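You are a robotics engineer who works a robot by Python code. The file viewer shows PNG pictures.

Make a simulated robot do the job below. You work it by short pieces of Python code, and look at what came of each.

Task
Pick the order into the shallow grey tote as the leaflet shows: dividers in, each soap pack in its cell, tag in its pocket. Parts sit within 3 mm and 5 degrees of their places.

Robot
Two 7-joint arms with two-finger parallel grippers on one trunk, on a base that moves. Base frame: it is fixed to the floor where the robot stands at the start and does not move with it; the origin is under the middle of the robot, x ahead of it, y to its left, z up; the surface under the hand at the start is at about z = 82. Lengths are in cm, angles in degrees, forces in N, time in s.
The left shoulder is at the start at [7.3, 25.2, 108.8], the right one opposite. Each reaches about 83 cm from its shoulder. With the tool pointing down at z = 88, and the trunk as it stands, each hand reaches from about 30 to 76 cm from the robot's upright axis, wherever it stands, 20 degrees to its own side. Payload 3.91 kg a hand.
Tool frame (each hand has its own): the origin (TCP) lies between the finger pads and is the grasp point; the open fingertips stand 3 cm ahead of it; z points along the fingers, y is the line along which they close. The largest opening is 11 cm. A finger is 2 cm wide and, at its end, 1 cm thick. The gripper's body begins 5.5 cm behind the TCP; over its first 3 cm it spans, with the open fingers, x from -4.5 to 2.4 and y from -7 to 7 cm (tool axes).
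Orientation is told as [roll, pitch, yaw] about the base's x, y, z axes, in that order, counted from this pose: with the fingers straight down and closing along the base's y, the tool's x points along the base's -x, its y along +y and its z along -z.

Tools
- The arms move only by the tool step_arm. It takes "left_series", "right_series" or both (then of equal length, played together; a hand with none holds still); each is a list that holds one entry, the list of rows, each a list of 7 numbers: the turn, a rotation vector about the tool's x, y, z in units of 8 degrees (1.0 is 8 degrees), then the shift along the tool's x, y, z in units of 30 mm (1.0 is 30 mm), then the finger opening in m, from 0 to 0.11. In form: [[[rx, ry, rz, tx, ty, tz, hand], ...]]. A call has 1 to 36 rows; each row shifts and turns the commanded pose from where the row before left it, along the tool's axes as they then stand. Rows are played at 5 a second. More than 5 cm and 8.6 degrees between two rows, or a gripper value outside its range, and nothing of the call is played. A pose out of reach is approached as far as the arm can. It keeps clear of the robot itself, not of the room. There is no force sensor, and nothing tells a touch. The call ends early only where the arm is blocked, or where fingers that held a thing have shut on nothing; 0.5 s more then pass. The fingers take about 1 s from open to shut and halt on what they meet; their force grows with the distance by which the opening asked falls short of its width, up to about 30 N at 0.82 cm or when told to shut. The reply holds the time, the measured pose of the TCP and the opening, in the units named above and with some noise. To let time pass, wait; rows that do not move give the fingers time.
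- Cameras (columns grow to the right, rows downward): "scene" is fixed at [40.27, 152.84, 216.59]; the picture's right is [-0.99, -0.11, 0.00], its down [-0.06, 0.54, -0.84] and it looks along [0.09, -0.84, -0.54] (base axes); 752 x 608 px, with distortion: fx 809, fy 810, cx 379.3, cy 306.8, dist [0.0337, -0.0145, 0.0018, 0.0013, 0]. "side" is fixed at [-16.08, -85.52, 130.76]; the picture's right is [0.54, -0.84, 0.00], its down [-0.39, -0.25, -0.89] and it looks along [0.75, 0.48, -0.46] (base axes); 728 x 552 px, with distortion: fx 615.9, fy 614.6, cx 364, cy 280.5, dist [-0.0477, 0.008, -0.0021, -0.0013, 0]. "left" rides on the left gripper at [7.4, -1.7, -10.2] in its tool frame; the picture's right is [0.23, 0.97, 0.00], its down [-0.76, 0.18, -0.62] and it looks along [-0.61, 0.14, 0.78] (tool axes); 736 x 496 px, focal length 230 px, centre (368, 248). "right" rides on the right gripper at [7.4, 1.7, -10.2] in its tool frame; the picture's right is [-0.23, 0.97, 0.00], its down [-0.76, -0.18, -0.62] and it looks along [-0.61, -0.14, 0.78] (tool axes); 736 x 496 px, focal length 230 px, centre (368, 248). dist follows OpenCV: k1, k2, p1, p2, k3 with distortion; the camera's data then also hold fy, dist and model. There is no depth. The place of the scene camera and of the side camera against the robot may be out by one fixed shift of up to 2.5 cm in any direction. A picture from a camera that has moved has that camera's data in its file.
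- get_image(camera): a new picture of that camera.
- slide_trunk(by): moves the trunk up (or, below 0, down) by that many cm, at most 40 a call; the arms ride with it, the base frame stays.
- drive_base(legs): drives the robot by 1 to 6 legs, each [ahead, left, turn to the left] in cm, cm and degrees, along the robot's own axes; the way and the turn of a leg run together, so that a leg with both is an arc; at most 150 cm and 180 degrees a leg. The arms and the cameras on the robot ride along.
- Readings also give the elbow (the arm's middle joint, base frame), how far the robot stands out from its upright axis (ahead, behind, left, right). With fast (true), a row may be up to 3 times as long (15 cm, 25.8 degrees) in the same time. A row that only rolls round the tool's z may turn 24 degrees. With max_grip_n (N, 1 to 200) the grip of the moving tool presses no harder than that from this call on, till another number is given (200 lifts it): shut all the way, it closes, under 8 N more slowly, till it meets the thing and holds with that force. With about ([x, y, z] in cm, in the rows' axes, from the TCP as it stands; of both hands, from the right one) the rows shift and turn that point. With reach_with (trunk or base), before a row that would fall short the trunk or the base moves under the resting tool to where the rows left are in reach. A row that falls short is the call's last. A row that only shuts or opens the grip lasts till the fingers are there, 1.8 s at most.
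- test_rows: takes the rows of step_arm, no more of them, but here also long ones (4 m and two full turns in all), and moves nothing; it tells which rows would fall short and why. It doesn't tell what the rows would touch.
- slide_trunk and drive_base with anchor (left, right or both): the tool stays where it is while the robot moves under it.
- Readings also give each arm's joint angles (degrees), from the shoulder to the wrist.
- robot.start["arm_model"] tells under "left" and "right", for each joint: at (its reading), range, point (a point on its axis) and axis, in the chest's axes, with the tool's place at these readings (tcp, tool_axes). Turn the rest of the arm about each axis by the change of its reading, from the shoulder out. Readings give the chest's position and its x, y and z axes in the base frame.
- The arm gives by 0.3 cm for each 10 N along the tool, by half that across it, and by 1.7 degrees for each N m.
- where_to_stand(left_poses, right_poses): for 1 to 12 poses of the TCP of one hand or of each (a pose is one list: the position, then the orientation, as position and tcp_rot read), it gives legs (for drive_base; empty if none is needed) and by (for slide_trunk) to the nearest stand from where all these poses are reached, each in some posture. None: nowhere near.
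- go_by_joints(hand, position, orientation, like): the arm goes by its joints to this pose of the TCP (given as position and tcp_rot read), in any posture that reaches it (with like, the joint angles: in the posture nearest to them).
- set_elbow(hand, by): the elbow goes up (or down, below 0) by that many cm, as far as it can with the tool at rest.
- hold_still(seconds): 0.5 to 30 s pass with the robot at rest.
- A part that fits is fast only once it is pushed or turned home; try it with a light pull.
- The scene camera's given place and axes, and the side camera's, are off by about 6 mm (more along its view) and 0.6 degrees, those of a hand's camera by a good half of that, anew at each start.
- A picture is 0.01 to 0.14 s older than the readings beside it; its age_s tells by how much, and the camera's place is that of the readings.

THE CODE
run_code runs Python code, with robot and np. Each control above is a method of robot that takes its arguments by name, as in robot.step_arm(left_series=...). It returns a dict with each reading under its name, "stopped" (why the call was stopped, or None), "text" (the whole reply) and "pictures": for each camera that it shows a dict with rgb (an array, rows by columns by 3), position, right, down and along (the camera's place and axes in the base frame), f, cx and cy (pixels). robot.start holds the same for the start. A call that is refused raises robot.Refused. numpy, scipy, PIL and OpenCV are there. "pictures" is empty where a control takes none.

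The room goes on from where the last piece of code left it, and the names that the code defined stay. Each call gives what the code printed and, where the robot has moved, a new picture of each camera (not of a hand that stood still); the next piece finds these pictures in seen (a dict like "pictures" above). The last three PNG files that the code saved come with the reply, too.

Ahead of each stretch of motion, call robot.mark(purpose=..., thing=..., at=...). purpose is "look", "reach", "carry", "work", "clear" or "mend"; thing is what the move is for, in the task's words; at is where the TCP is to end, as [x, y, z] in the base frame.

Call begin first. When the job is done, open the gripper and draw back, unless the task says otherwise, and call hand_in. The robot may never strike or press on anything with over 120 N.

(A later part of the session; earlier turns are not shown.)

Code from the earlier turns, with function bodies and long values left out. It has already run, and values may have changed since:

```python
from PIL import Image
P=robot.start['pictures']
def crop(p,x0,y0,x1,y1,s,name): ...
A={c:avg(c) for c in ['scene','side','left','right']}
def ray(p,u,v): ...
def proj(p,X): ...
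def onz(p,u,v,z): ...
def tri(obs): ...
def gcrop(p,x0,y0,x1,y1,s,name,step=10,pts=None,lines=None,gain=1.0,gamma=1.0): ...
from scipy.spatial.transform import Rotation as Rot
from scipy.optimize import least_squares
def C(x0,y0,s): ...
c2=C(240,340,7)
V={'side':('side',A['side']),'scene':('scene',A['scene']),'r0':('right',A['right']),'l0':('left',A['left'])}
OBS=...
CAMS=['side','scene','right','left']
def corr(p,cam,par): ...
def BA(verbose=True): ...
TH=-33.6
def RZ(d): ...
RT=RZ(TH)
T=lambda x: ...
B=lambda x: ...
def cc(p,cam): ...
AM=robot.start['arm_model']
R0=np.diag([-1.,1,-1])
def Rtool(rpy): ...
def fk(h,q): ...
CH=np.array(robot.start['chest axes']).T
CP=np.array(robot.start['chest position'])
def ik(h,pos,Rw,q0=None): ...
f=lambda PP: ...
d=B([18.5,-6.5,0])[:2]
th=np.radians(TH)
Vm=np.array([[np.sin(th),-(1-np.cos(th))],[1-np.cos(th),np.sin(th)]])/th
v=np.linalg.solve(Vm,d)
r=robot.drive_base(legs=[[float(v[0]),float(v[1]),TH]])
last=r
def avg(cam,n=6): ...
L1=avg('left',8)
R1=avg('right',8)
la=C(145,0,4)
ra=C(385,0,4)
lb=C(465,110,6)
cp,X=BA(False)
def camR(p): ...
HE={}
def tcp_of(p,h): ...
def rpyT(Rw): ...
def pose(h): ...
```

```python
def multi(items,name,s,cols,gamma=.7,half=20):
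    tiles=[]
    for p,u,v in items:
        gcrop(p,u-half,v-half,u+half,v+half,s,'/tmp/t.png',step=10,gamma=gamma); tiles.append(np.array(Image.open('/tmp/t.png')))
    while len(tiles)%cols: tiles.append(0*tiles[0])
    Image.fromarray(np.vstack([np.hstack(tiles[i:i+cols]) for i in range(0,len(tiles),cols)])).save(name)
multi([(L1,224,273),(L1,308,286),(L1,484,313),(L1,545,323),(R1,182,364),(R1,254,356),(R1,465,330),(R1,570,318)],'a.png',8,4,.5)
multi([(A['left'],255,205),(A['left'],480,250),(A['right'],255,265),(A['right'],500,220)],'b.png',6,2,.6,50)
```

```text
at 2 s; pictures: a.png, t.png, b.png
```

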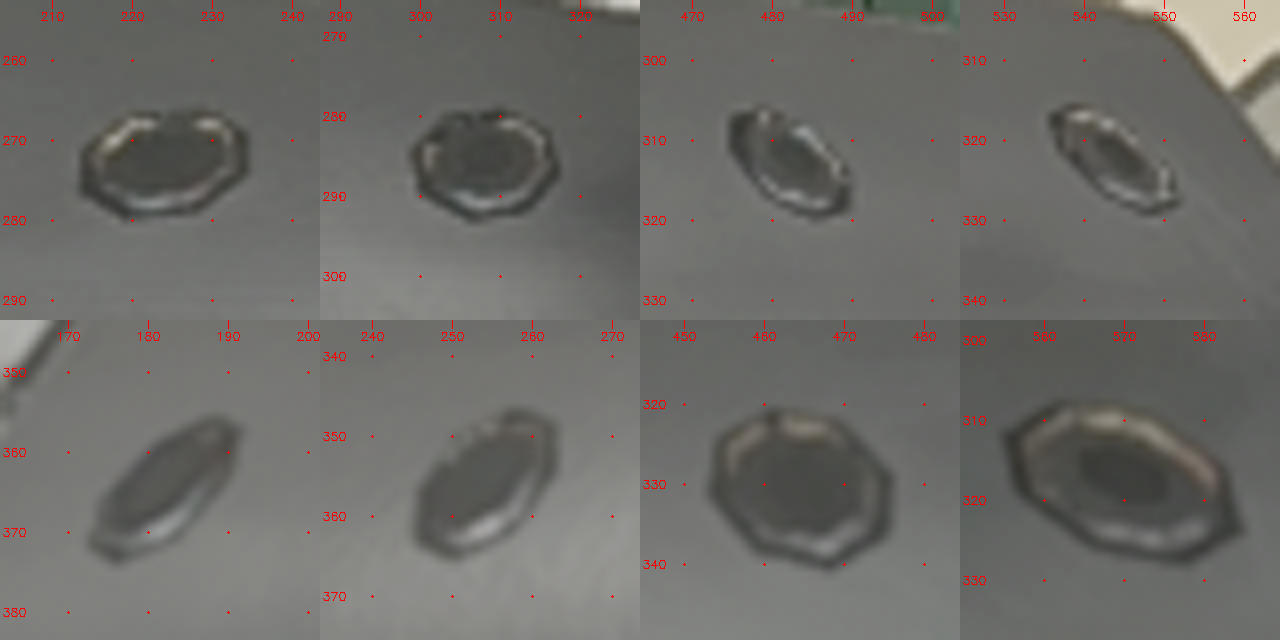

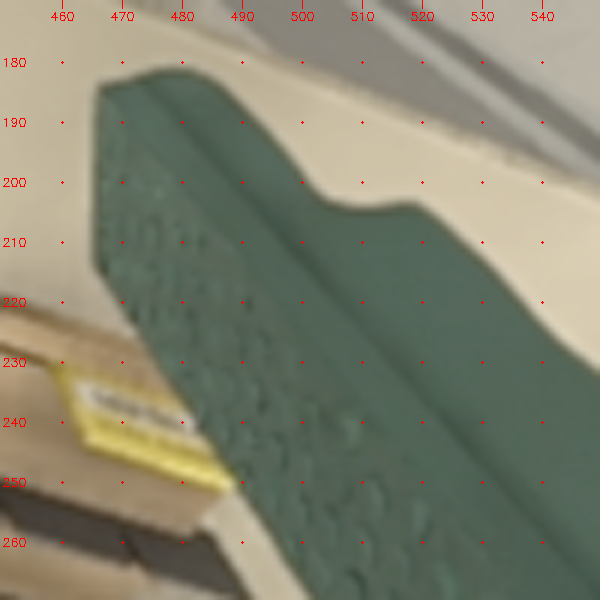

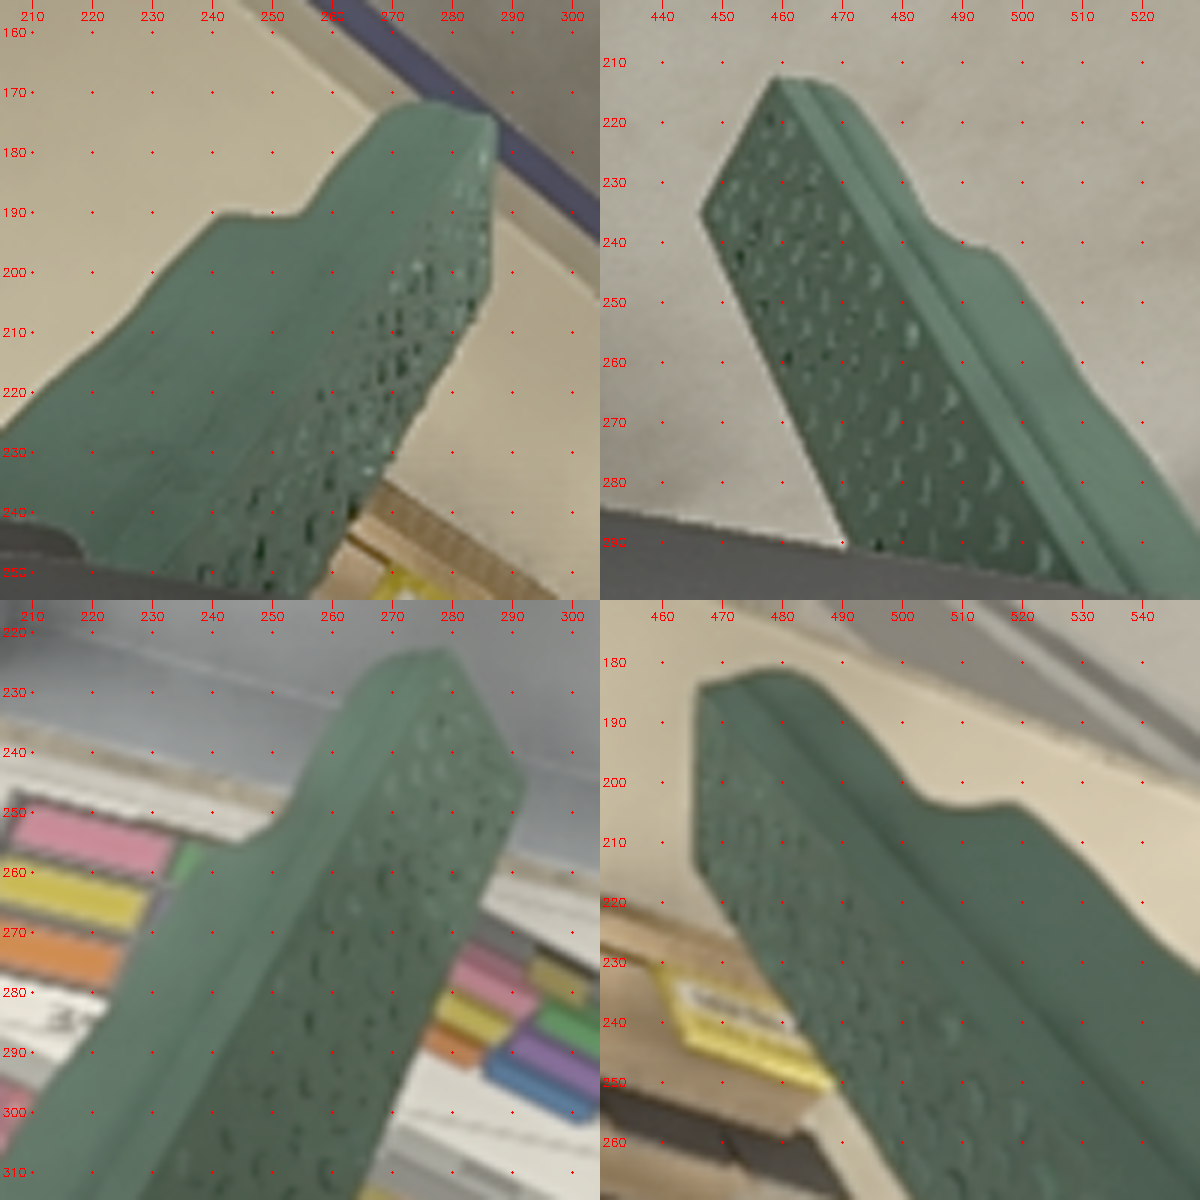

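```python
GF={'left':dict(scr=[(223.9,272.8),(308.0,286.1),(482.2,312.8),(543.8,322.3)],tip=[(287.6,174.3),(286.2,203),(458.6,212.3),(446.2,235.3)]),
    'right':dict(scr=[(182,364.6),(254.2,356.1),(464.6,330.5),(569.7,317.8)],tip=[(279,222.3),(292.6,245.5),(465.8,183.8),(465,214)])}
def toolcam(h):
    Rm=HE[h][1]; return dict(position=HE[h][0],right=Rm[:,0],down=Rm[:,1],along=Rm[:,2],f=230.5,cx=368.,cy=248.)
DC=[0.]
def corr(p,cam,par,dc=None):
    q=dict(p); Rm=camR(p)
    q['position']=p['position']+Rm@par[:3]
    R2=Rm@Rot.from_rotvec(np.radians(par[3:6])).as_matrix()
    q['right'],q['down'],q['along']=R2.T
    if cam in HE:
        dc=DC[0] if dc is None else dc
        q['cx']=p['cx']+dc; q['cy']=p['cy']+dc
    return q
def BA(show=()):
    names=[k for k in OBS if len(OBS[k])>1]; X0=[tri([(V[c][1],*uv) for c,uv in OBS[k].items()])[0] for k in names]
    def res(x):
        cp=x[:24].reshape(4,6); g=x[24:32]; X=x[32:].reshape(-1,3); out=[]
        for h in GF:
            q=corr(toolcam(h),h,cp[CAMS.index(h)],g[7])
            out+=list(np.ravel(proj(q,[[g[0],y,g[1]] for y in (-g[3],-g[2],g[2],g[3])])-GF[h]['scr'])/1.0)
            out+=list(np.ravel(proj(q,[[sx*g[4],sy*g[5],g[6]] for sy in (-1,1) for sx in (1,-1)])-GF[h]['tip'])/.6)
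        out+=[(g[4]-1)/.15,(g[5]-5.5)/.05,(g[6]-3)/.1,(g[7]+.25)/.5]
        for v,(c,p) in V.items():
            W=corr(p,c,cp[CAMS.index(c)],g[7]); idx=[i for i,k in enumerate(names) if v in OBS[k]]
            if idx: out+=list(np.ravel(proj(W,X[idx])-np.array([OBS[names[i]][v] for i in idx]))/0.4)
        for i,c in enumerate(CAMS):
            out+=list(cp[i,:3]/(1.5 if i<2 else .5))+list(cp[i,3:]/(.6 if i<2 else .4))
        return np.array(out)
    s=least_squares(res,np.r_[np.zeros(24),[2.4,-6.3,2.5,4.5,1,5.5,3,-.25],np.ravel(X0)])
    cp=s.x[:24].reshape(4,6); X=dict(zip(names,s.x[32:].reshape(-1,3))); DC[0]=s.x[31]
    print(cp,s.x[24:32],s.cost); print(s.fun[:32])
    for k in show: print(k,T(X[k]),{v:np.round(proj(corr(V[v][1],V[v][0],cp[CAMS.index(V[v][0])]),X[k])[0]-uv,1).tolist() for v,uv in OBS[k].items()})
    return cp,X
cp,X=BA(list(OBS)[:18])
def onx(p,u,v,x):
    o,d=ray(p,u,v); return o+d*(x-o[0])/d[0]
tc=cc(toolcam('right'),'right')
for uv in [(465.8,183.8),(480,181),(487,184),(495,193),(503,202.5),(510,204),(519,203.5),(530,212),(540,224)]: print(uv,onx(tc,*uv,1.0))
```

```text
[[ 0.54  0.7   1.07 -0.38  0.4  -0.15]
 [-1.36  1.6   1.39  0.05  0.34  0.09]
 [-0.09 -0.48  1.02  0.32 -0.1  -0.12]
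 [-0.39  0.31 -0.05  0.18 -0.18 -0.09]] [ 2.25 -6.35  2.51  4.58  0.96  5.54  2.95 -0.27] 62.69182026828672
[ 0.22 -0.34 -0.27 -0.63 -0.73 -0.29 -0.77 -0.21 -0.56  0.73  1.03  0.25  0.39 -0.14  0.13  0.04 -0.23  0.08 -0.48 -0.01 -0.11  0.41  0.47  0.49
  0.87 -0.14  0.16  1.1   0.13 -0.63 -0.15 -1.  ]
sNR [ 52.19 -14.69  84.07] {'side': [-0.3, 0.0], 'r0': [0.4, 0.0], 'l1': [-0.2, -0.2], 'r1': [0.0, 0.5]}
sNL [52.23 13.97 83.97] {'side': [-0.1, 0.3], 'r0': [-0.2, 0.1], 'l0': [0.0, 0.3], 'scene': [0.3, -0.1], 'l1': [0.1, -0.0]}
sFL [70.35 13.88 83.86] {'l0': [0.1, -0.1], 'scene': [-0.0, -0.2]}
tNR [ 53.19 -13.7   87.1 ] {'side': [0.1, -0.5], 'r0': [0.4, -0.2], 'l1': [0.2, -0.4], 'r1': [-0.4, 0.5]}
tNL [53.2  13.04 87.04] {'side': [-0.0, 0.6], 'r0': [0.1, -0.4], 'l0': [-0.4, 0.6], 'l1': [0.2, -0.0]}
tFL [69.17 13.09 87.06] {'side': [-0.1, 0.5], 'r0': [-0.6, 0.9], 'l0': [0.0, 0.2], 'l1': [0.3, -0.0], 'r1': [-0.1, -0.4]}
tFR [ 69.09 -13.8   87.19] {'side': [-0.2, 0.2], 'r0': [-0.2, -0.0], 'scene': [0.3, 0.2], 'l1': [-0.0, 0.1], 'r1': [0.3, 0.3]}
D1R [68.26 25.41 86.63] {'scene': [0.0, -0.1], 'side': [-0.1, 0.2], 'r0': [0.0, 0.2]}
D1L [68.33 51.81 86.46] {'scene': [-0.0, 0.1], 'side': [-0.1, -0.2], 'l1': [-0.1, -0.0]}
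D2R [63.28 25.38 86.54] {'scene': [-0.1, -0.1], 'side': [-0.2, 0.1], 'r0': [-0.3, -0.4], 'l1': [0.2, 0.3]}
D2L [63.33 51.8  86.49] {'scene': [-0.1, 0.1], 'side': [-0.2, -0.4], 'r0': [-0.1, -0.1], 'l1': [-0.1, -0.0]}
D3R [58.31 30.75 86.49] {'scene': [0.0, -0.5], 'side': [0.1, 0.6], 'l1': [0.3, 0.1]}
D3L [58.31 46.43 86.46] {'scene': [0.0, 0.0], 'side': [-0.0, -0.0], 'r0': [0.0, -0.1], 'l1': [-0.0, 0.0]}
D1Rb [68.32 25.47 82.34] {'scene': [-0.3, -0.4], 'side': [0.1, -0.1], 'r0': [0.1, -0.5]}
D2Rb [63.31 25.47 82.3 ] {'scene': [-0.4, 0.1], 'side': [-0.1, -0.5], 'r0': [0.2, -0.4], 'l1': [-0.4, -0.2]}
TgR [53.36 35.15 87.81] {'scene': [-0.3, -0.2], 'side': [-0.2, -0.2], 'r0': [-0.2, -0.9], 'l1': [0.1, 0.3]}
TgL [53.33 42.06 87.8 ] {'scene': [0.3, 0.2], 'side': [0.2, 0.0], 'l1': [0.1, 0.1]}
rkS [60.68 31.25 82.43] {'side': [0.6, -0.1], 'r0': [-0.0, 0.0], 'l1': [0.2, -0.4]}
(465.8, 183.8) [1.   5.5  2.83]
(480, 181) [1.   6.23 2.81]
(487, 184) [1.   6.4  2.32]
(495, 193) [1.   6.36 1.26]
(503, 202.5) [1.   6.31 0.3 ]
(510, 204) [1.   6.51 0.07]
(519, 203.5) [ 1.    6.84 -0.02]
(530, 212) [ 1.    6.89 -0.79]
(540, 224) [ 1.    6.8  -1.67]
at 2 s; pictures: none, as the robot has not moved
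```

```python
from scipy.interpolate import CubicSpline, PchipInterpolator
from scipy.spatial.transform import Slerp
WID={'left':.11,'right':.11}
def Ry(yaw,roll=0,pitch=0): return Rtool([roll,pitch,yaw])
def plan(h,wps,vmax=4.0,rmax=8.0,start=None,rad=3.0,minrows=1,ease=True):
    # wps: (pos_table, R_table or None, width or None); corners rounded, eased timing
    p0,Rm0=pose(h) if start is None else start
    Ps=[p0];Rs=[Rm0];Ws=[WID[h]]
    for p,Rm,w in wps:
        Ps.append(np.array(p,float));Rs.append(Rs[-1] if Rm is None else Rm);Ws.append(Ws[-1] if w is None else w)
    Ps=np.array(Ps);RR=Rot.from_matrix(np.array(Rs))
    dur=[max(np.linalg.norm(Ps[i+1]-Ps[i])/vmax,np.degrees((RR[i].inv()*RR[i+1]).magnitude())/rmax,1e-3) for i in range(len(wps))]
    t=np.r_[0,np.cumsum(dur)]; sl=Slerp(t,RR); lin=lambda s:np.array([np.interp(s,t,Ps[:,k]) for k in range(3)]).T
    def pos(s):
        w=min(rad/vmax,s,t[-1]-s); return lin(np.linspace(s-w,s+w,15)).mean(0)
    n=max(minrows,int(np.ceil(t[-1])))
    while True:
        sp=np.minimum(1,np.minimum(np.arange(1,n+1),np.arange(n,0,-1))/2.5) if ease else np.ones(n)
        if sp.max()*t[-1]/sp.sum()<=1.0001: break
        n+=1
    ss=np.clip(np.cumsum(sp)/sp.sum()*t[-1],0,t[-1]); rows=[];pp,Rp=p0,Rm0
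    for s in ss:
        p=pos(s);Rm=sl(s).as_matrix()
        rows.append([*(np.degrees(Rot.from_matrix(Rp.T@Rm).as_rotvec())/8),*(Rp.T@(p-pp)/3),float(np.interp(s,t,Ws))]); pp,Rp=p,Rm
    return [[float(x) for x in r] for r in rows]
def rep(h,r=None):
    p,Rm=pose(h); print(h,'at',p,rpyT(RT@Rm),'' if r is None else ('read',T(r[h+'_position']),r[h+'_tcp_rot'],'w',r[h+'_width'],'q',r[h+'_joint angles'],'stop',r['stopped'],'chest',r['chest position'],'t',r['time_s']))
    return p,Rm
def run(h,rows,**kw):
    global last
    last=robot.step_arm(**{h+'_series':[rows]},**kw); WID[h]=rows[-1][6]; rep(h,last)
    if last['stopped']: print(last['text'])
    return last
def mark(pu,th,at): robot.mark(purpose=pu,thing=th,at=[float(x) for x in B(at)])
tg=[58.31,38.6,92.0]
rows=plan('left',[([58.31,37.5,96],Ry(-87),.03),(tg,Ry(-90),.03)])
print(len(rows)); t=robot.test_rows(left_series=[rows]); print(t['text'])
```

```text
14
every row is in reach
at 2 s; pictures: scene, side
```

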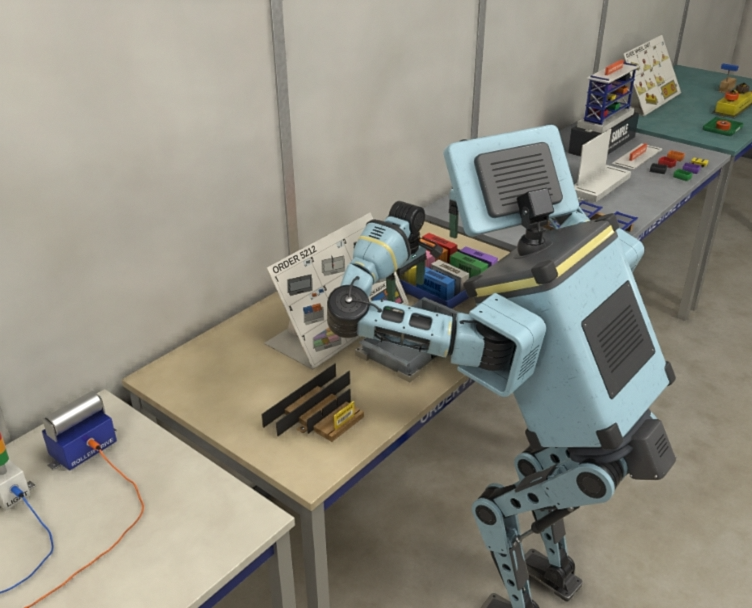

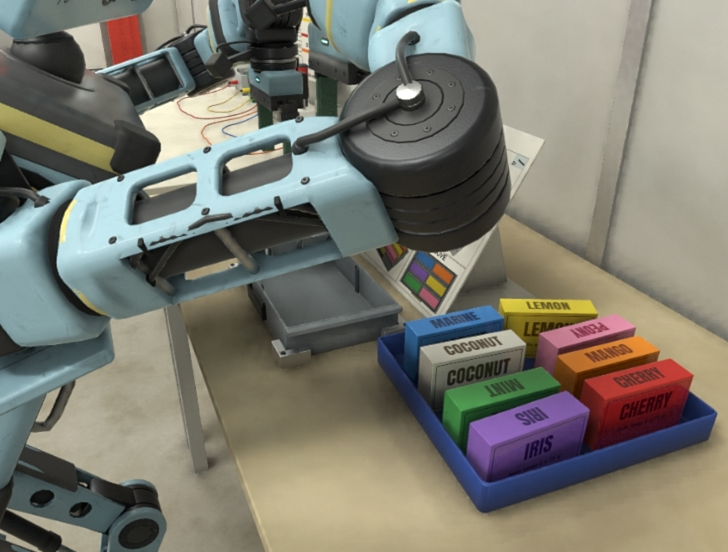

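```python
mark('reach','short divider',tg)
run('left',rows)
L2=avg('left',6); V['l2']=('left',L2)
gcrop(cc(L2,'left'),200,0,560,300,4,'a.png',step=0,gamma=.7,pts=np.array(list(X.values())))
```

```text
left at [58.21 38.88 91.96] [ -0.24  -0.1  -90.01] ('read', array([58.36, 38.69, 91.86]), [-0.3, -0.1, -123.7], 'w', 3.09, 'q', [111.8, 86.9, -76.7, 117.5, 91.9, -94.3, -59.5], 'stop', None, 'chest', [16.55, -18.85, 109.68], 't', 5.5)
at 6 s; pictures: scene, left, side, a.png
```

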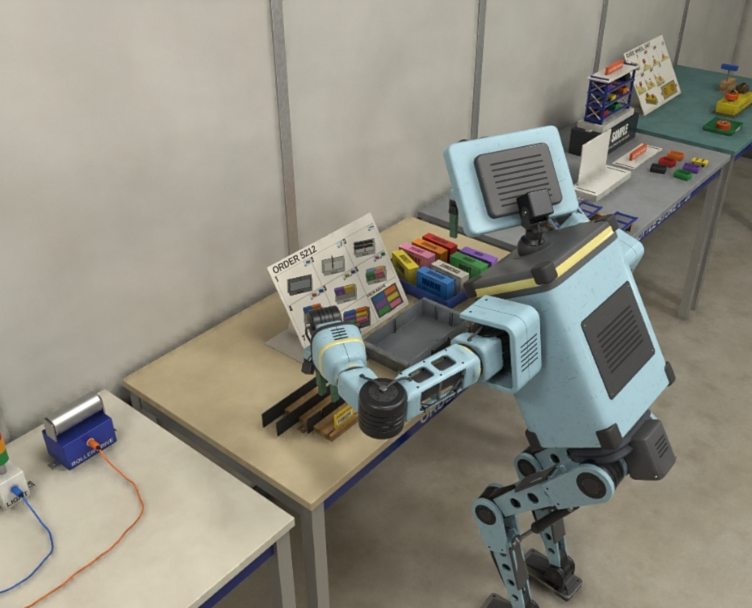

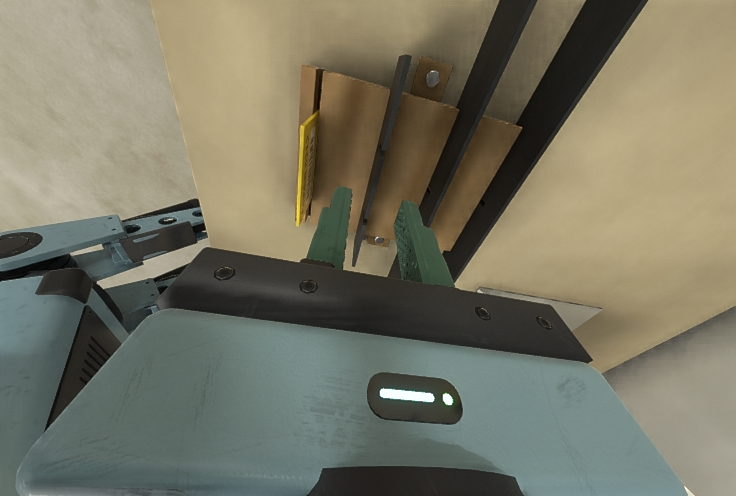

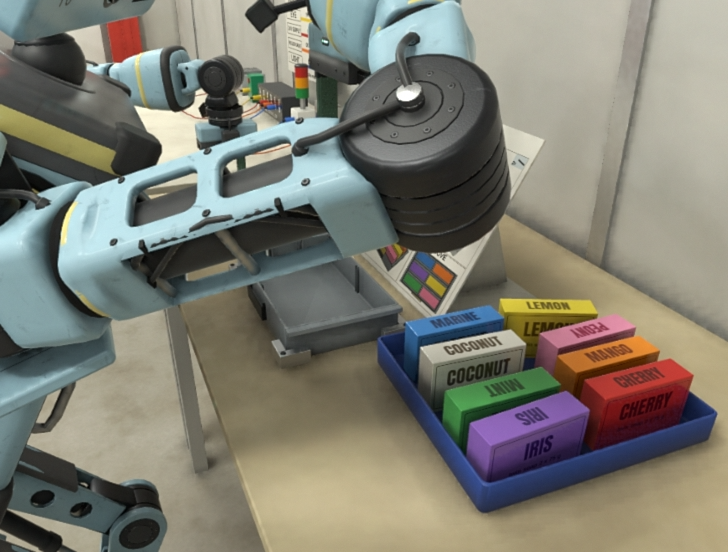

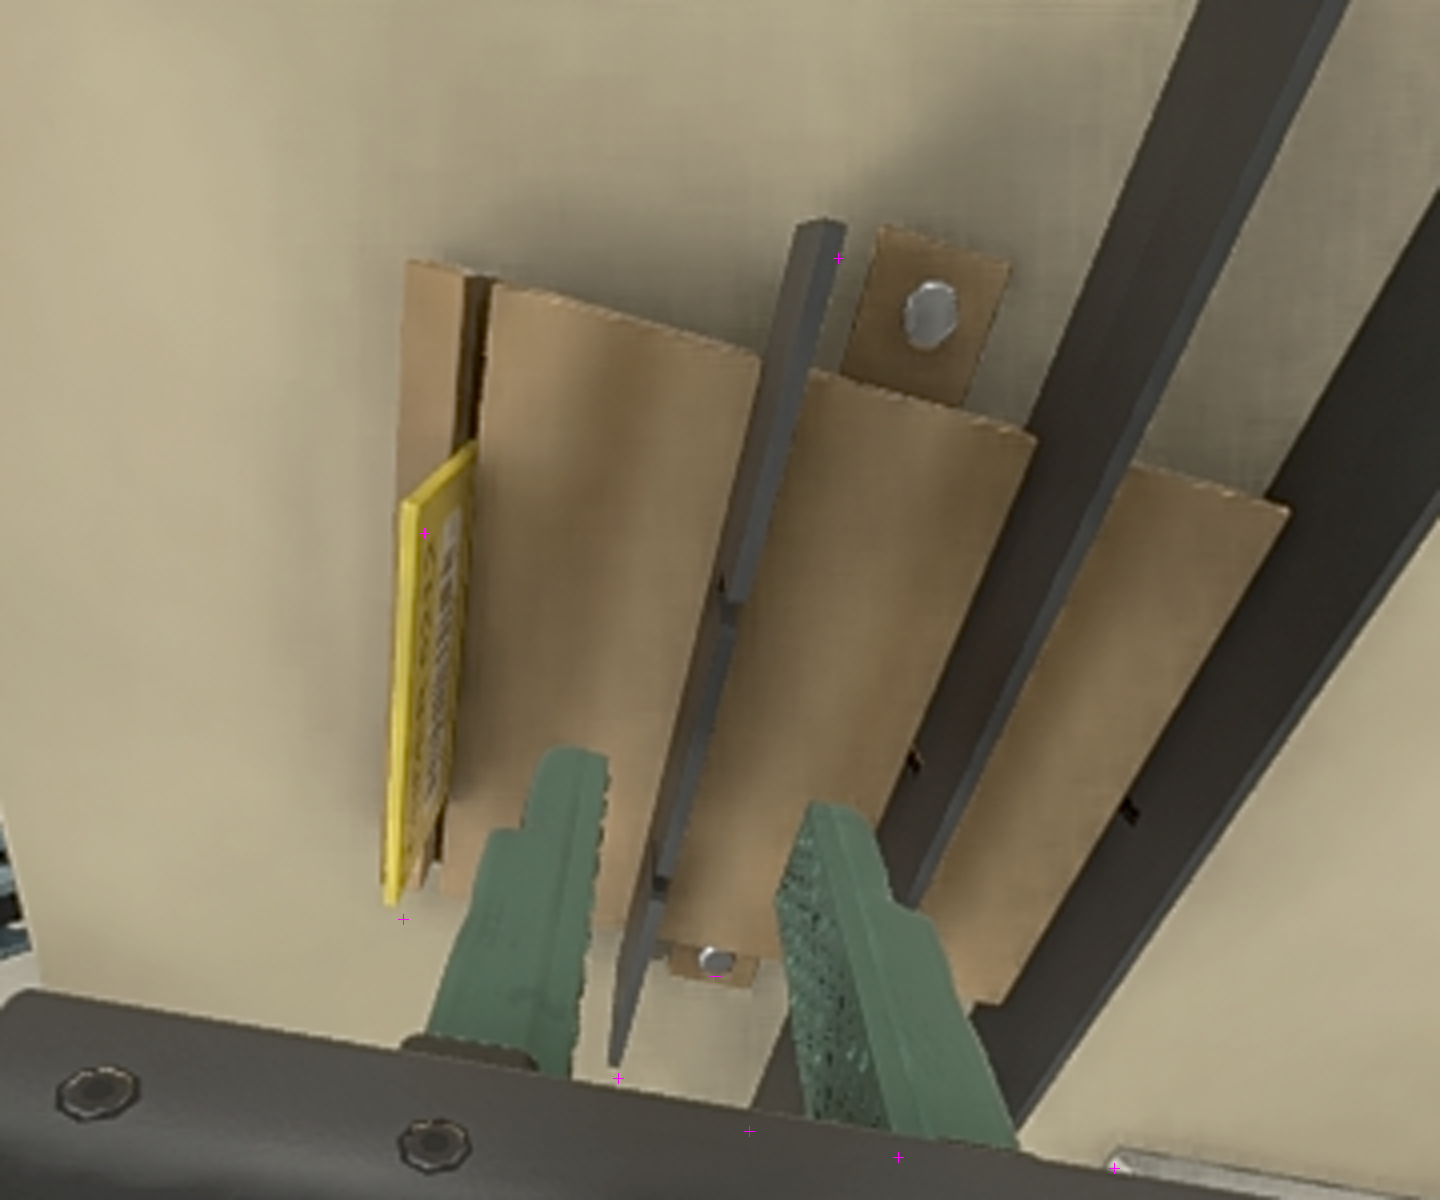

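```python
HE['left']=(np.array([7.38,-1.66,-10.22]),HE['left'][1]); HE['right']=(np.array([7.38,1.66,-10.22]),HE['right'][1])
lc=C(200,0,4)
for k,uv in dict(D3L=(836,222),D3R=(614,1065),TgL=(410,505),TgR=(391,903),rkS=(716,960),lfBL=(1108,1163)).items(): OBS[k]['l2']=lc(*uv)
cp,X=BA(list(OBS)[:22])
tc=cc(toolcam('left'),'left')
print(onz(tc,*lc(608,755),2.95),onz(tc,*lc(812,800),2.95),onz(tc,*lc(775,900),2.95))
```

```text
[[ 0.81  0.46  1.15 -0.53  0.19 -0.07]
 [-1.55  1.45  0.96 -0.03  0.35 -0.16]
 [-0.12 -0.38  1.05  0.64 -0.   -0.21]
 [-0.44  0.43  0.02  0.59  0.   -0.14]] [ 2.26 -6.38  2.49  4.53  0.96  5.54  2.95 -0.79] 83.18314879137992
[ 0.19 -0.69 -0.05 -0.82 -0.53 -0.24 -0.68 -0.09 -1.81  0.51 -0.43  0.14 -0.95  0.22 -1.19  0.45 -0.16  0.14 -0.11  0.03  0.2   0.49  0.39  0.63
  0.53 -0.5  -0.4   0.86 -0.42 -0.39 -0.76 -0.82]
sNR [ 52.16 -14.62  84.11] {'side': [-0.4, -0.1], 'r0': [0.2, -0.1], 'l1': [0.0, -0.3], 'r1': [0.0, 0.8]}
sNL [52.15 14.08 83.92] {'side': [-0.0, 0.3], 'r0': [-0.2, -0.0], 'l0': [-0.0, 0.2], 'scene': [0.4, -0.2], 'l1': [0.2, 0.1]}
sFL [70.32 14.07 83.67] {'l0': [0.0, -0.0], 'scene': [-0.0, -0.1]}
tNR [ 53.18 -13.63  87.13] {'side': [0.1, -0.6], 'r0': [0.2, -0.3], 'l1': [0.4, -0.5], 'r1': [-0.4, 0.8]}
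tNL [53.15 13.16 86.98] {'side': [0.0, 0.8], 'r0': [0.1, -0.5], 'l0': [-0.5, 0.5], 'l1': [0.4, 0.1]}
tFL [69.13 13.29 86.95] {'side': [-0.2, 0.5], 'r0': [-0.4, 0.9], 'l0': [-0.2, 0.4], 'l1': [0.7, -0.1], 'r1': [-0.5, -0.5]}
tFR [ 69.1  -13.67  87.12] {'side': [-0.1, 0.2], 'r0': [-0.2, -0.1], 'scene': [0.4, 0.1], 'l1': [0.0, 0.1], 'r1': [0.4, 0.3]}
D1R [68.19 25.62 86.5 ] {'scene': [0.1, -0.1], 'side': [-0.0, 0.2], 'r0': [0.1, 0.1]}
D1L [68.2  52.1  86.31] {'scene': [-0.1, 0.0], 'side': [-0.1, -0.3], 'l1': [-0.1, -0.2]}
D2R [63.22 25.57 86.42] {'scene': [-0.1, -0.1], 'side': [-0.0, 0.1], 'r0': [-0.3, -0.4], 'l1': [0.2, 0.2]}
D2L [63.19 52.06 86.37] {'scene': [-0.1, -0.0], 'side': [-0.1, -0.5], 'r0': [0.2, -0.1], 'l1': [-0.3, -0.2]}
D3R [58.24 31.   86.34] {'scene': [-0.2, -0.3], 'side': [0.1, 0.7], 'l1': [0.3, 0.2], 'l2': [-0.1, 0.1]}
D3L [58.2  46.75 86.32] {'scene': [-0.3, 0.2], 'side': [0.0, -0.1], 'r0': [0.5, 0.0], 'l1': [-0.1, 0.0], 'l2': [-0.0, 0.1]}
D1Rb [68.24 25.68 82.21] {'scene': [-0.3, -0.4], 'side': [0.1, -0.1], 'r0': [0.2, -0.6]}
D2Rb [63.22 25.66 82.18] {'scene': [-0.4, 0.0], 'side': [-0.0, -0.5], 'r0': [0.3, -0.4], 'l1': [-0.4, -0.2]}
TgR [53.21 35.35 87.72] {'scene': [-0.2, -0.2], 'side': [-0.4, -0.2], 'r0': [0.2, -1.1], 'l1': [0.2, 0.0], 'l2': [0.5, 0.2]}
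TgL [53.15 42.3  87.72] {'scene': [0.4, 0.3], 'side': [-0.2, -0.0], 'l1': [0.4, -0.3], 'l2': [0.4, 0.1]}
rkS [60.68 31.61 82.16] {'side': [1.0, 0.2], 'r0': [0.4, 0.1], 'l1': [0.2, 0.1], 'l2': [-0.4, 0.0]}
lfTL [ 90.26  27.29 108.08] {'side': [0.1, -0.2], 'scene': [0.1, 0.3]}
lfTR [ 90.31 -14.68 108.29] {'side': [-0.1, 0.1], 'scene': [-0.2, -0.0], 'r0': [-0.1, 0.1]}
lfBL [75.13 26.85 82.3 ] {'side': [-0.0, -0.1], 'scene': [0.8, 0.5], 'r0': [-0.2, 0.4], 'l2': [0.2, -0.1]}
lfBR [ 75.23 -14.98  82.52] {'scene': [0.0, 0.0], 'r0': [-0.0, 0.0]}
[ 1.   -1.62  2.95] [1.   1.68 2.95] [-0.93  1.67  2.95]
at 6 s; pictures: none, as the robot has not moved
```

```python
tg=[58.22,38.87,87.3]
mark('reach','short divider',tg)
rows=plan('left',[(tg,Ry(-90),.02)],vmax=2.0)+[[0,0,0,0,0,0,0.0]]
run('left',rows)
L3=avg('left',6)
gcrop(cc(L3,'left'),200,0,560,300,4,'a.png',step=0,gamma=.7,pts=np.array(list(X.values())))
```

```text
left at [58.24 38.82 87.3 ] [ -0.     0.14 -90.08] ('read', array([58.39, 38.76, 87.3 ]), [0.1, 0.1, -123.6], 'w', 0.23, 'q', [106.4, 87.1, -79.6, 117.8, 87.4, -87.0, -59.4], 'stop', None, 'chest', [16.54, -18.84, 109.68], 't', 7.2)
at 7 s; pictures: scene, left, side, a.png
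```

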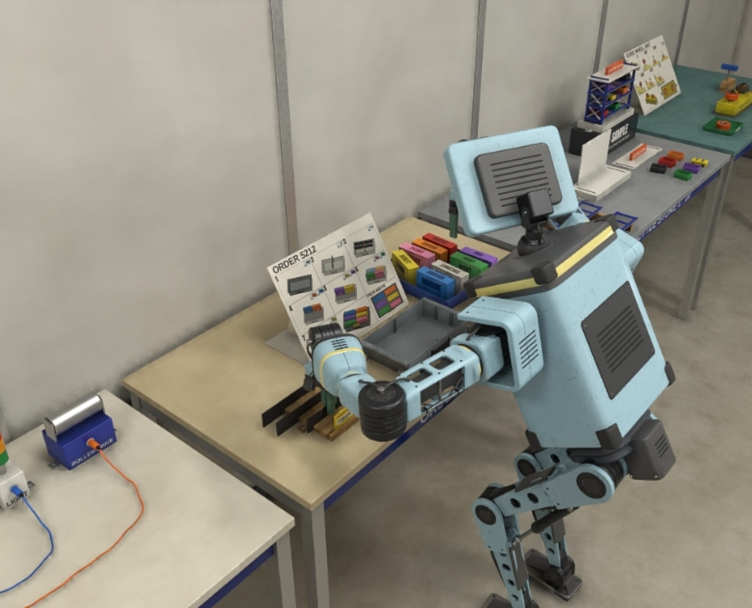

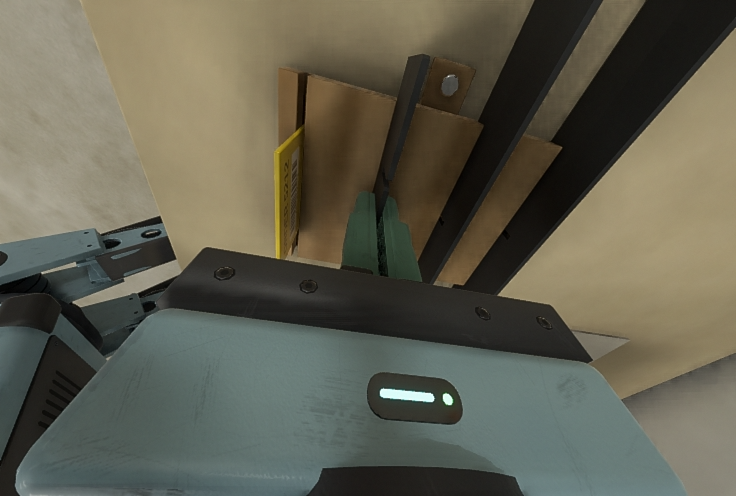

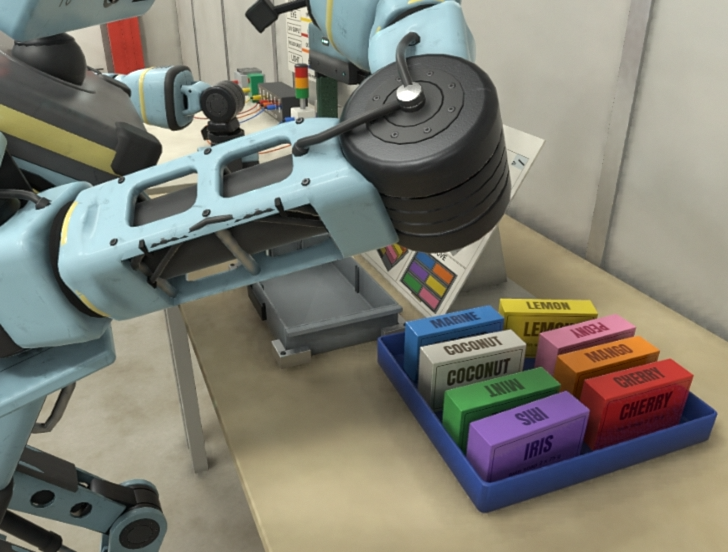

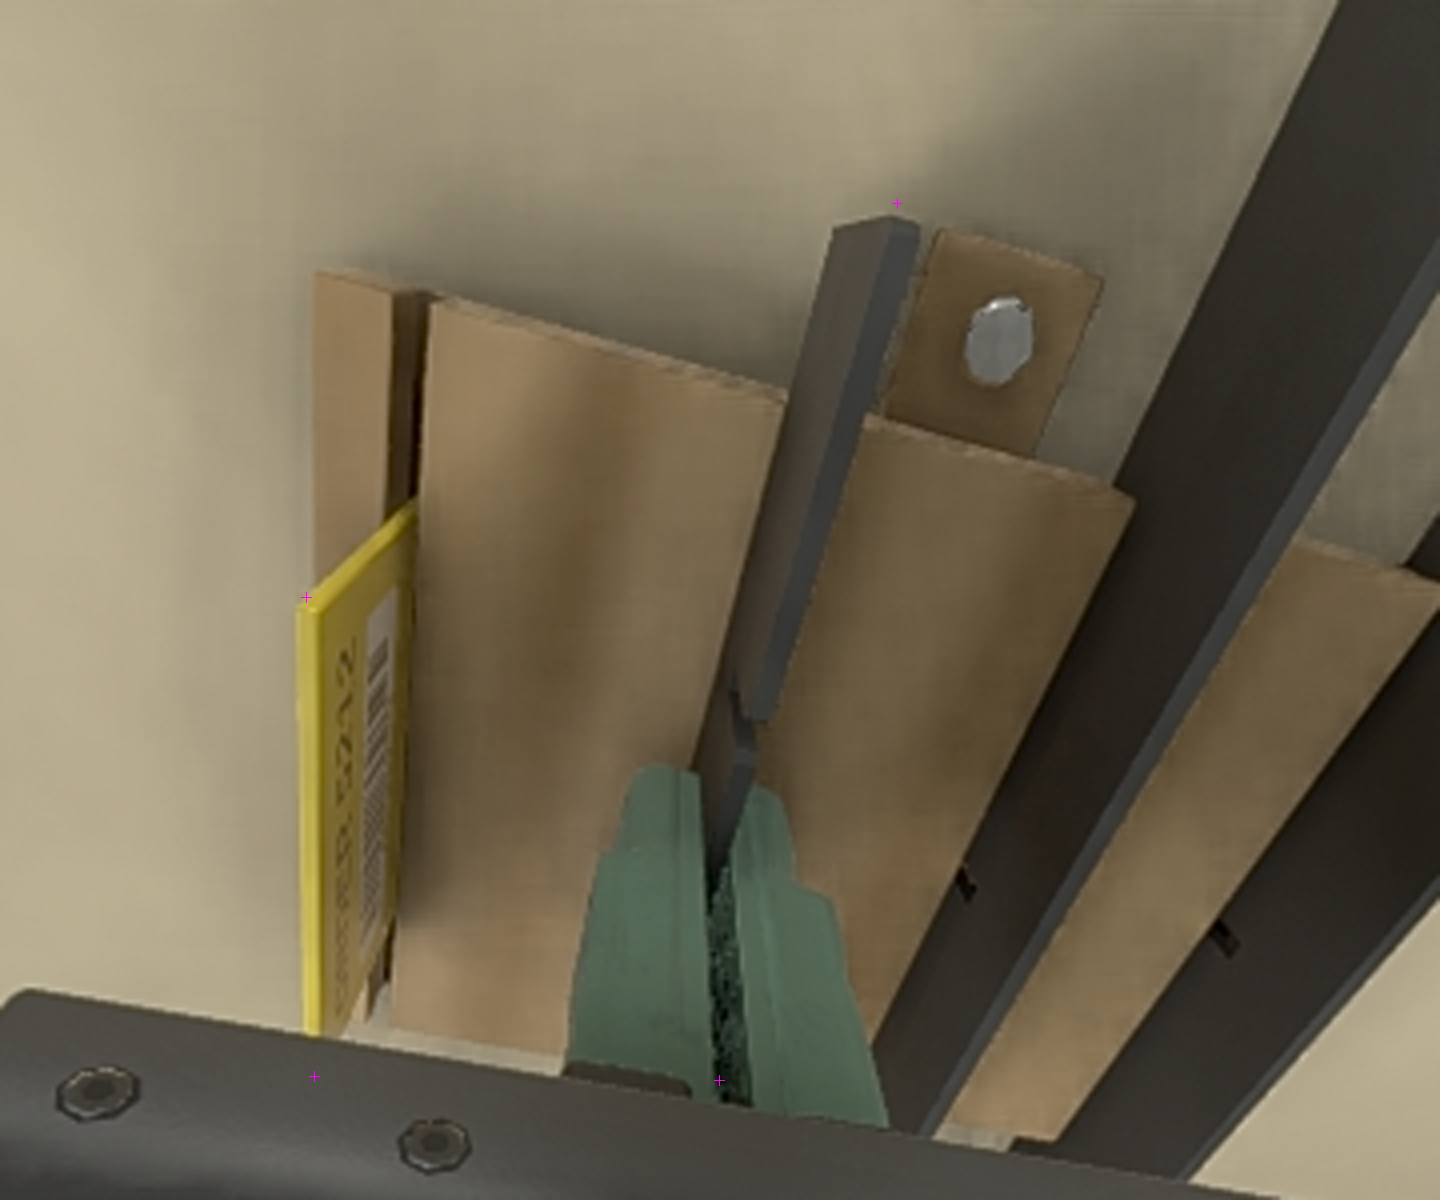

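```python
V['l3']=('left',L3)
OBS['TgL']['l3']=lc(308,606)
OBS['rkS2']={'l2':lc(931,314),'l3':lc(999,341),'scene':c2(440,620)}
OBS['rk1']={'l2':lc(408,260),'l3':lc(315,270),'l1':lb(1140,227)}
OBS['rk2']={'l2':lc(1037,437),'l3':lc(1136,497),'l1':lb(752,638)}
tg=[61.14,-0.2,93.0]
mark('carry','short divider',[61.14,-0.2,87.6])
p,_=pose('left')
rows=plan('left',[([p[0],p[1],95.5],Ry(-90),0),([61.14,0.5,95.5],Ry(0),0),(tg,Ry(0),0)],rad=2.0)
print(len(rows),np.array(rows)[:4]); t=robot.test_rows(left_series=[rows]); print(t['text'])
if 'every row' in t['text']:
    run('left',rows)
    L4=avg('left',6); R4=avg('right',6)
    gcrop(cc(L4,'left'),130,0,620,300,3,'a.png',step=0,gamma=.7,pts=np.array(list(X.values())))
    gcrop(cc(R4,'right'),385,0,685,200,4,'b.png',step=0,gamma=.7,pts=np.array(list(X.values())))
```

```text
16 [[-0.   -0.   -0.    0.   -0.   -0.52  0.  ]
 [-0.   -0.01 -0.    0.   -0.   -1.03  0.  ]
 [-0.   -0.01 -0.09 -0.2   0.02 -1.06  0.  ]
 [ 0.    0.   -0.97 -0.99  0.06 -0.13  0.  ]]
every row is in reach
left at [61.4  -0.3  93.02] [-0.09 -0.08  0.12] ('read', array([61.46, -0.26, 93.05]), [-0.1, -0.1, -33.3], 'w', 0.23, 'q', [121.6, 25.4, -85.3, 113.0, 92.8, -94.3, 87.8], 'stop', None, 'chest', [16.35, -18.91, 109.69], 't', 10.8)
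at 11 s; pictures: scene, left, side, a.png, b.png
```

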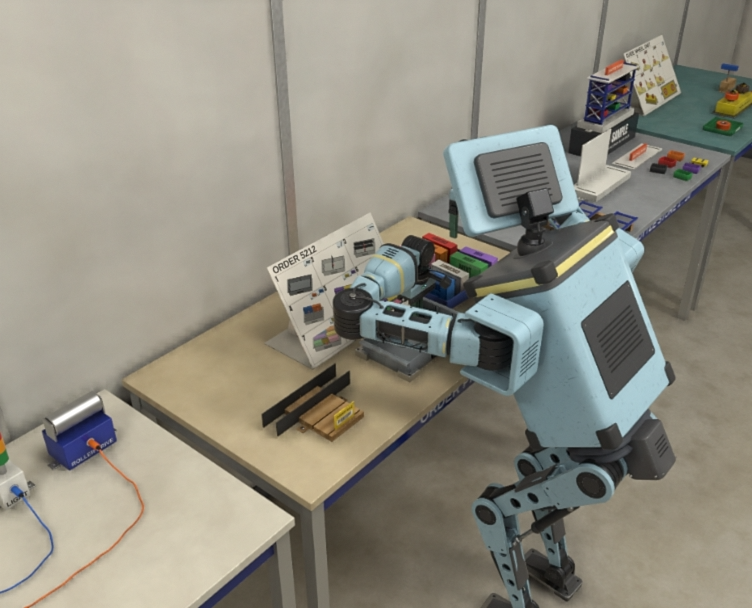

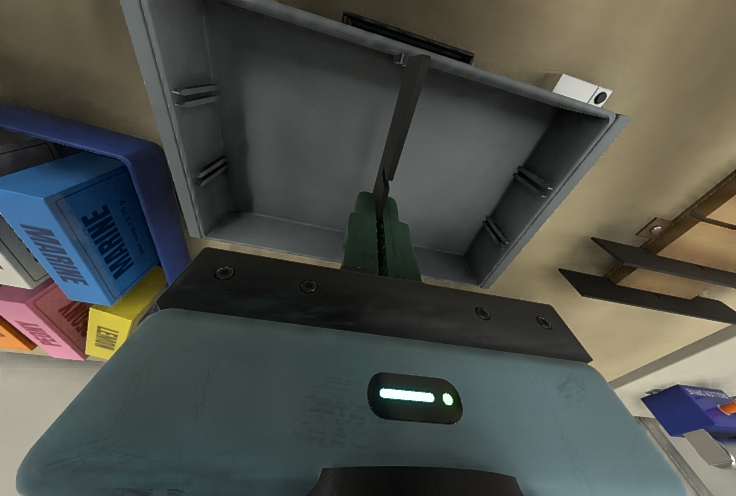

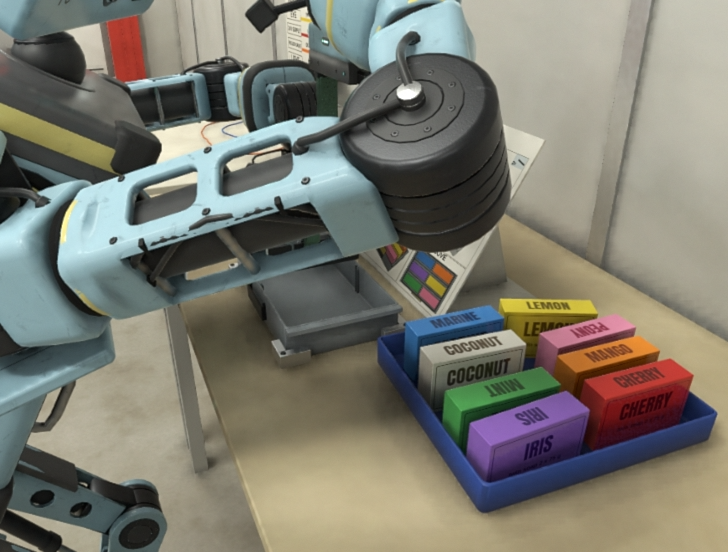

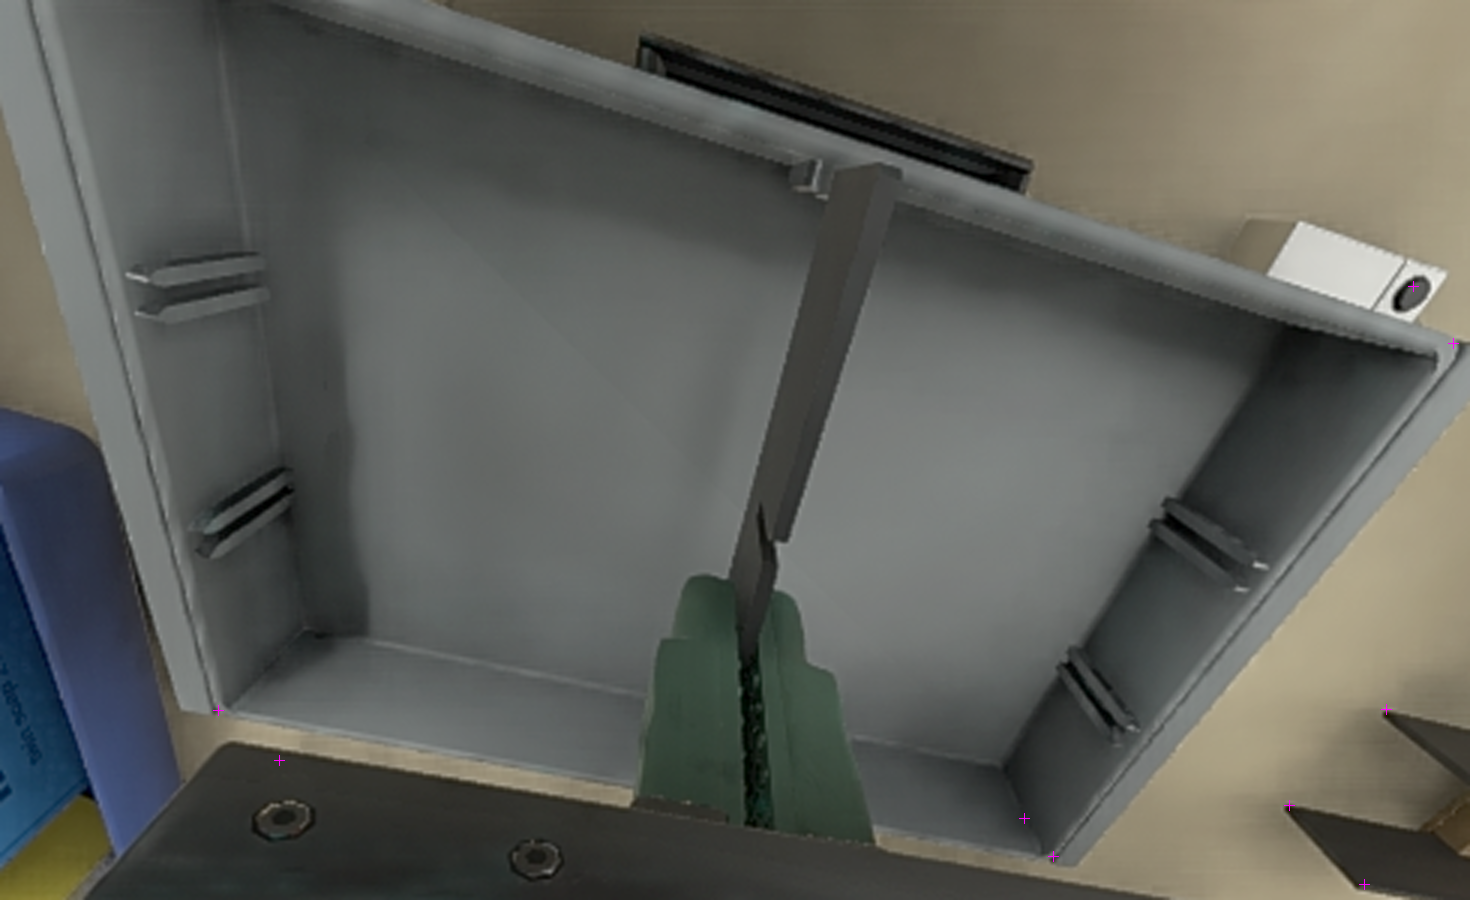

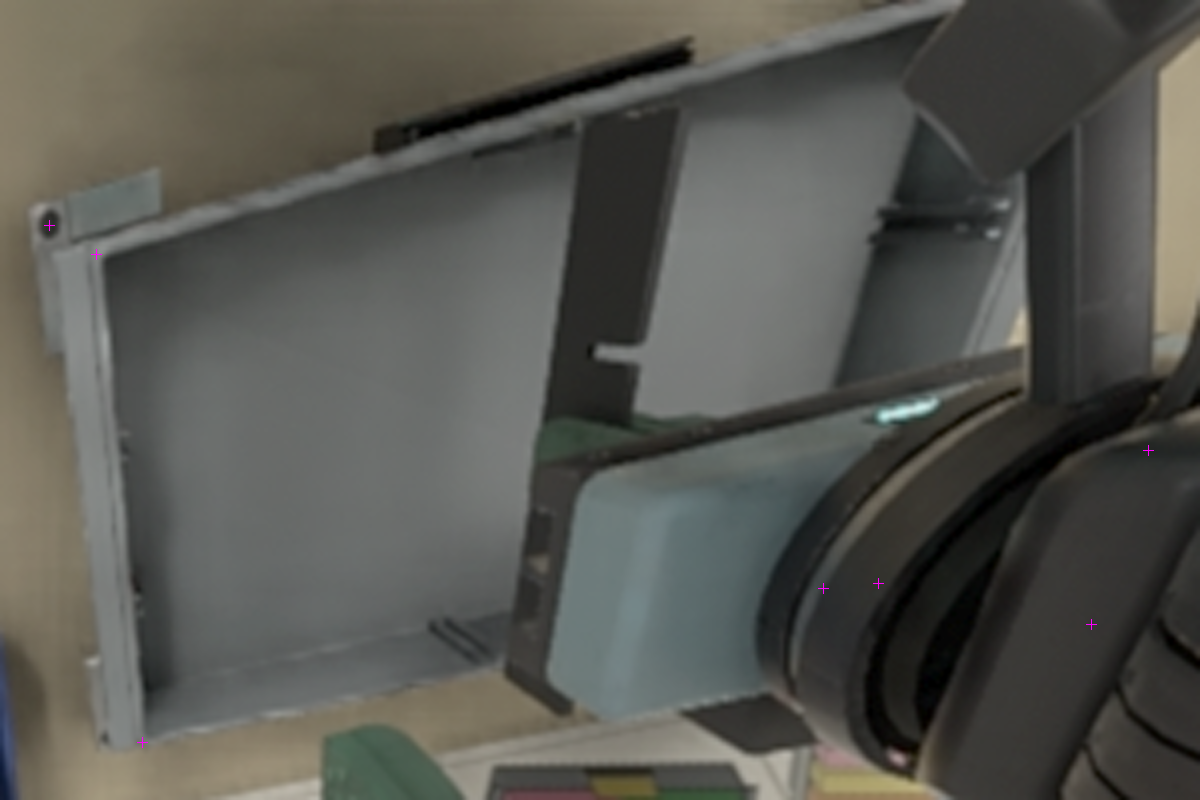

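```python
V['l4']=('left',L4); V['r4']=('right',R4)
print(R4['position']-R1['position'],np.degrees(Rot.from_matrix(camR(R1).T@camR(R4)).as_rotvec()))
def multi(items,name,s,cols,gamma=.7,half=20,gain=1.0,**kw):
    tiles=[]
    for p,u,v in items:
        v=max(v,half); u=min(max(u,half),p['rgb'].shape[1]-half)
        gcrop(p,u-half,v-half,u+half,v+half,s,'/tmp/t.bmp',step=10,gamma=gamma,gain=gain,**kw); tiles.append(np.array(Image.open('/tmp/t.bmp')))
    while len(tiles)%cols: tiles.append(0*tiles[0])
    Image.fromarray(np.vstack([np.hstack(tiles[i:i+cols]) for i in range(0,len(tiles),cols)])).save(name)
gcrop(L4,375,30,445,85,16,'a.png',gamma=.8,gain=1.6)
multi([(L4,195,95),(L4,210,170),(L4,205,228),(L4,533,182),(L4,497,232),(L4,480,272),(L4,605,108),(L4,385,180),(L4,355,25)],'b.png',8,3,.8,25,1.5)
```

```text
[0.01 0.   0.02] [-0.01 -0.02  0.  ]
at 11 s; pictures: a.png, b.png
```

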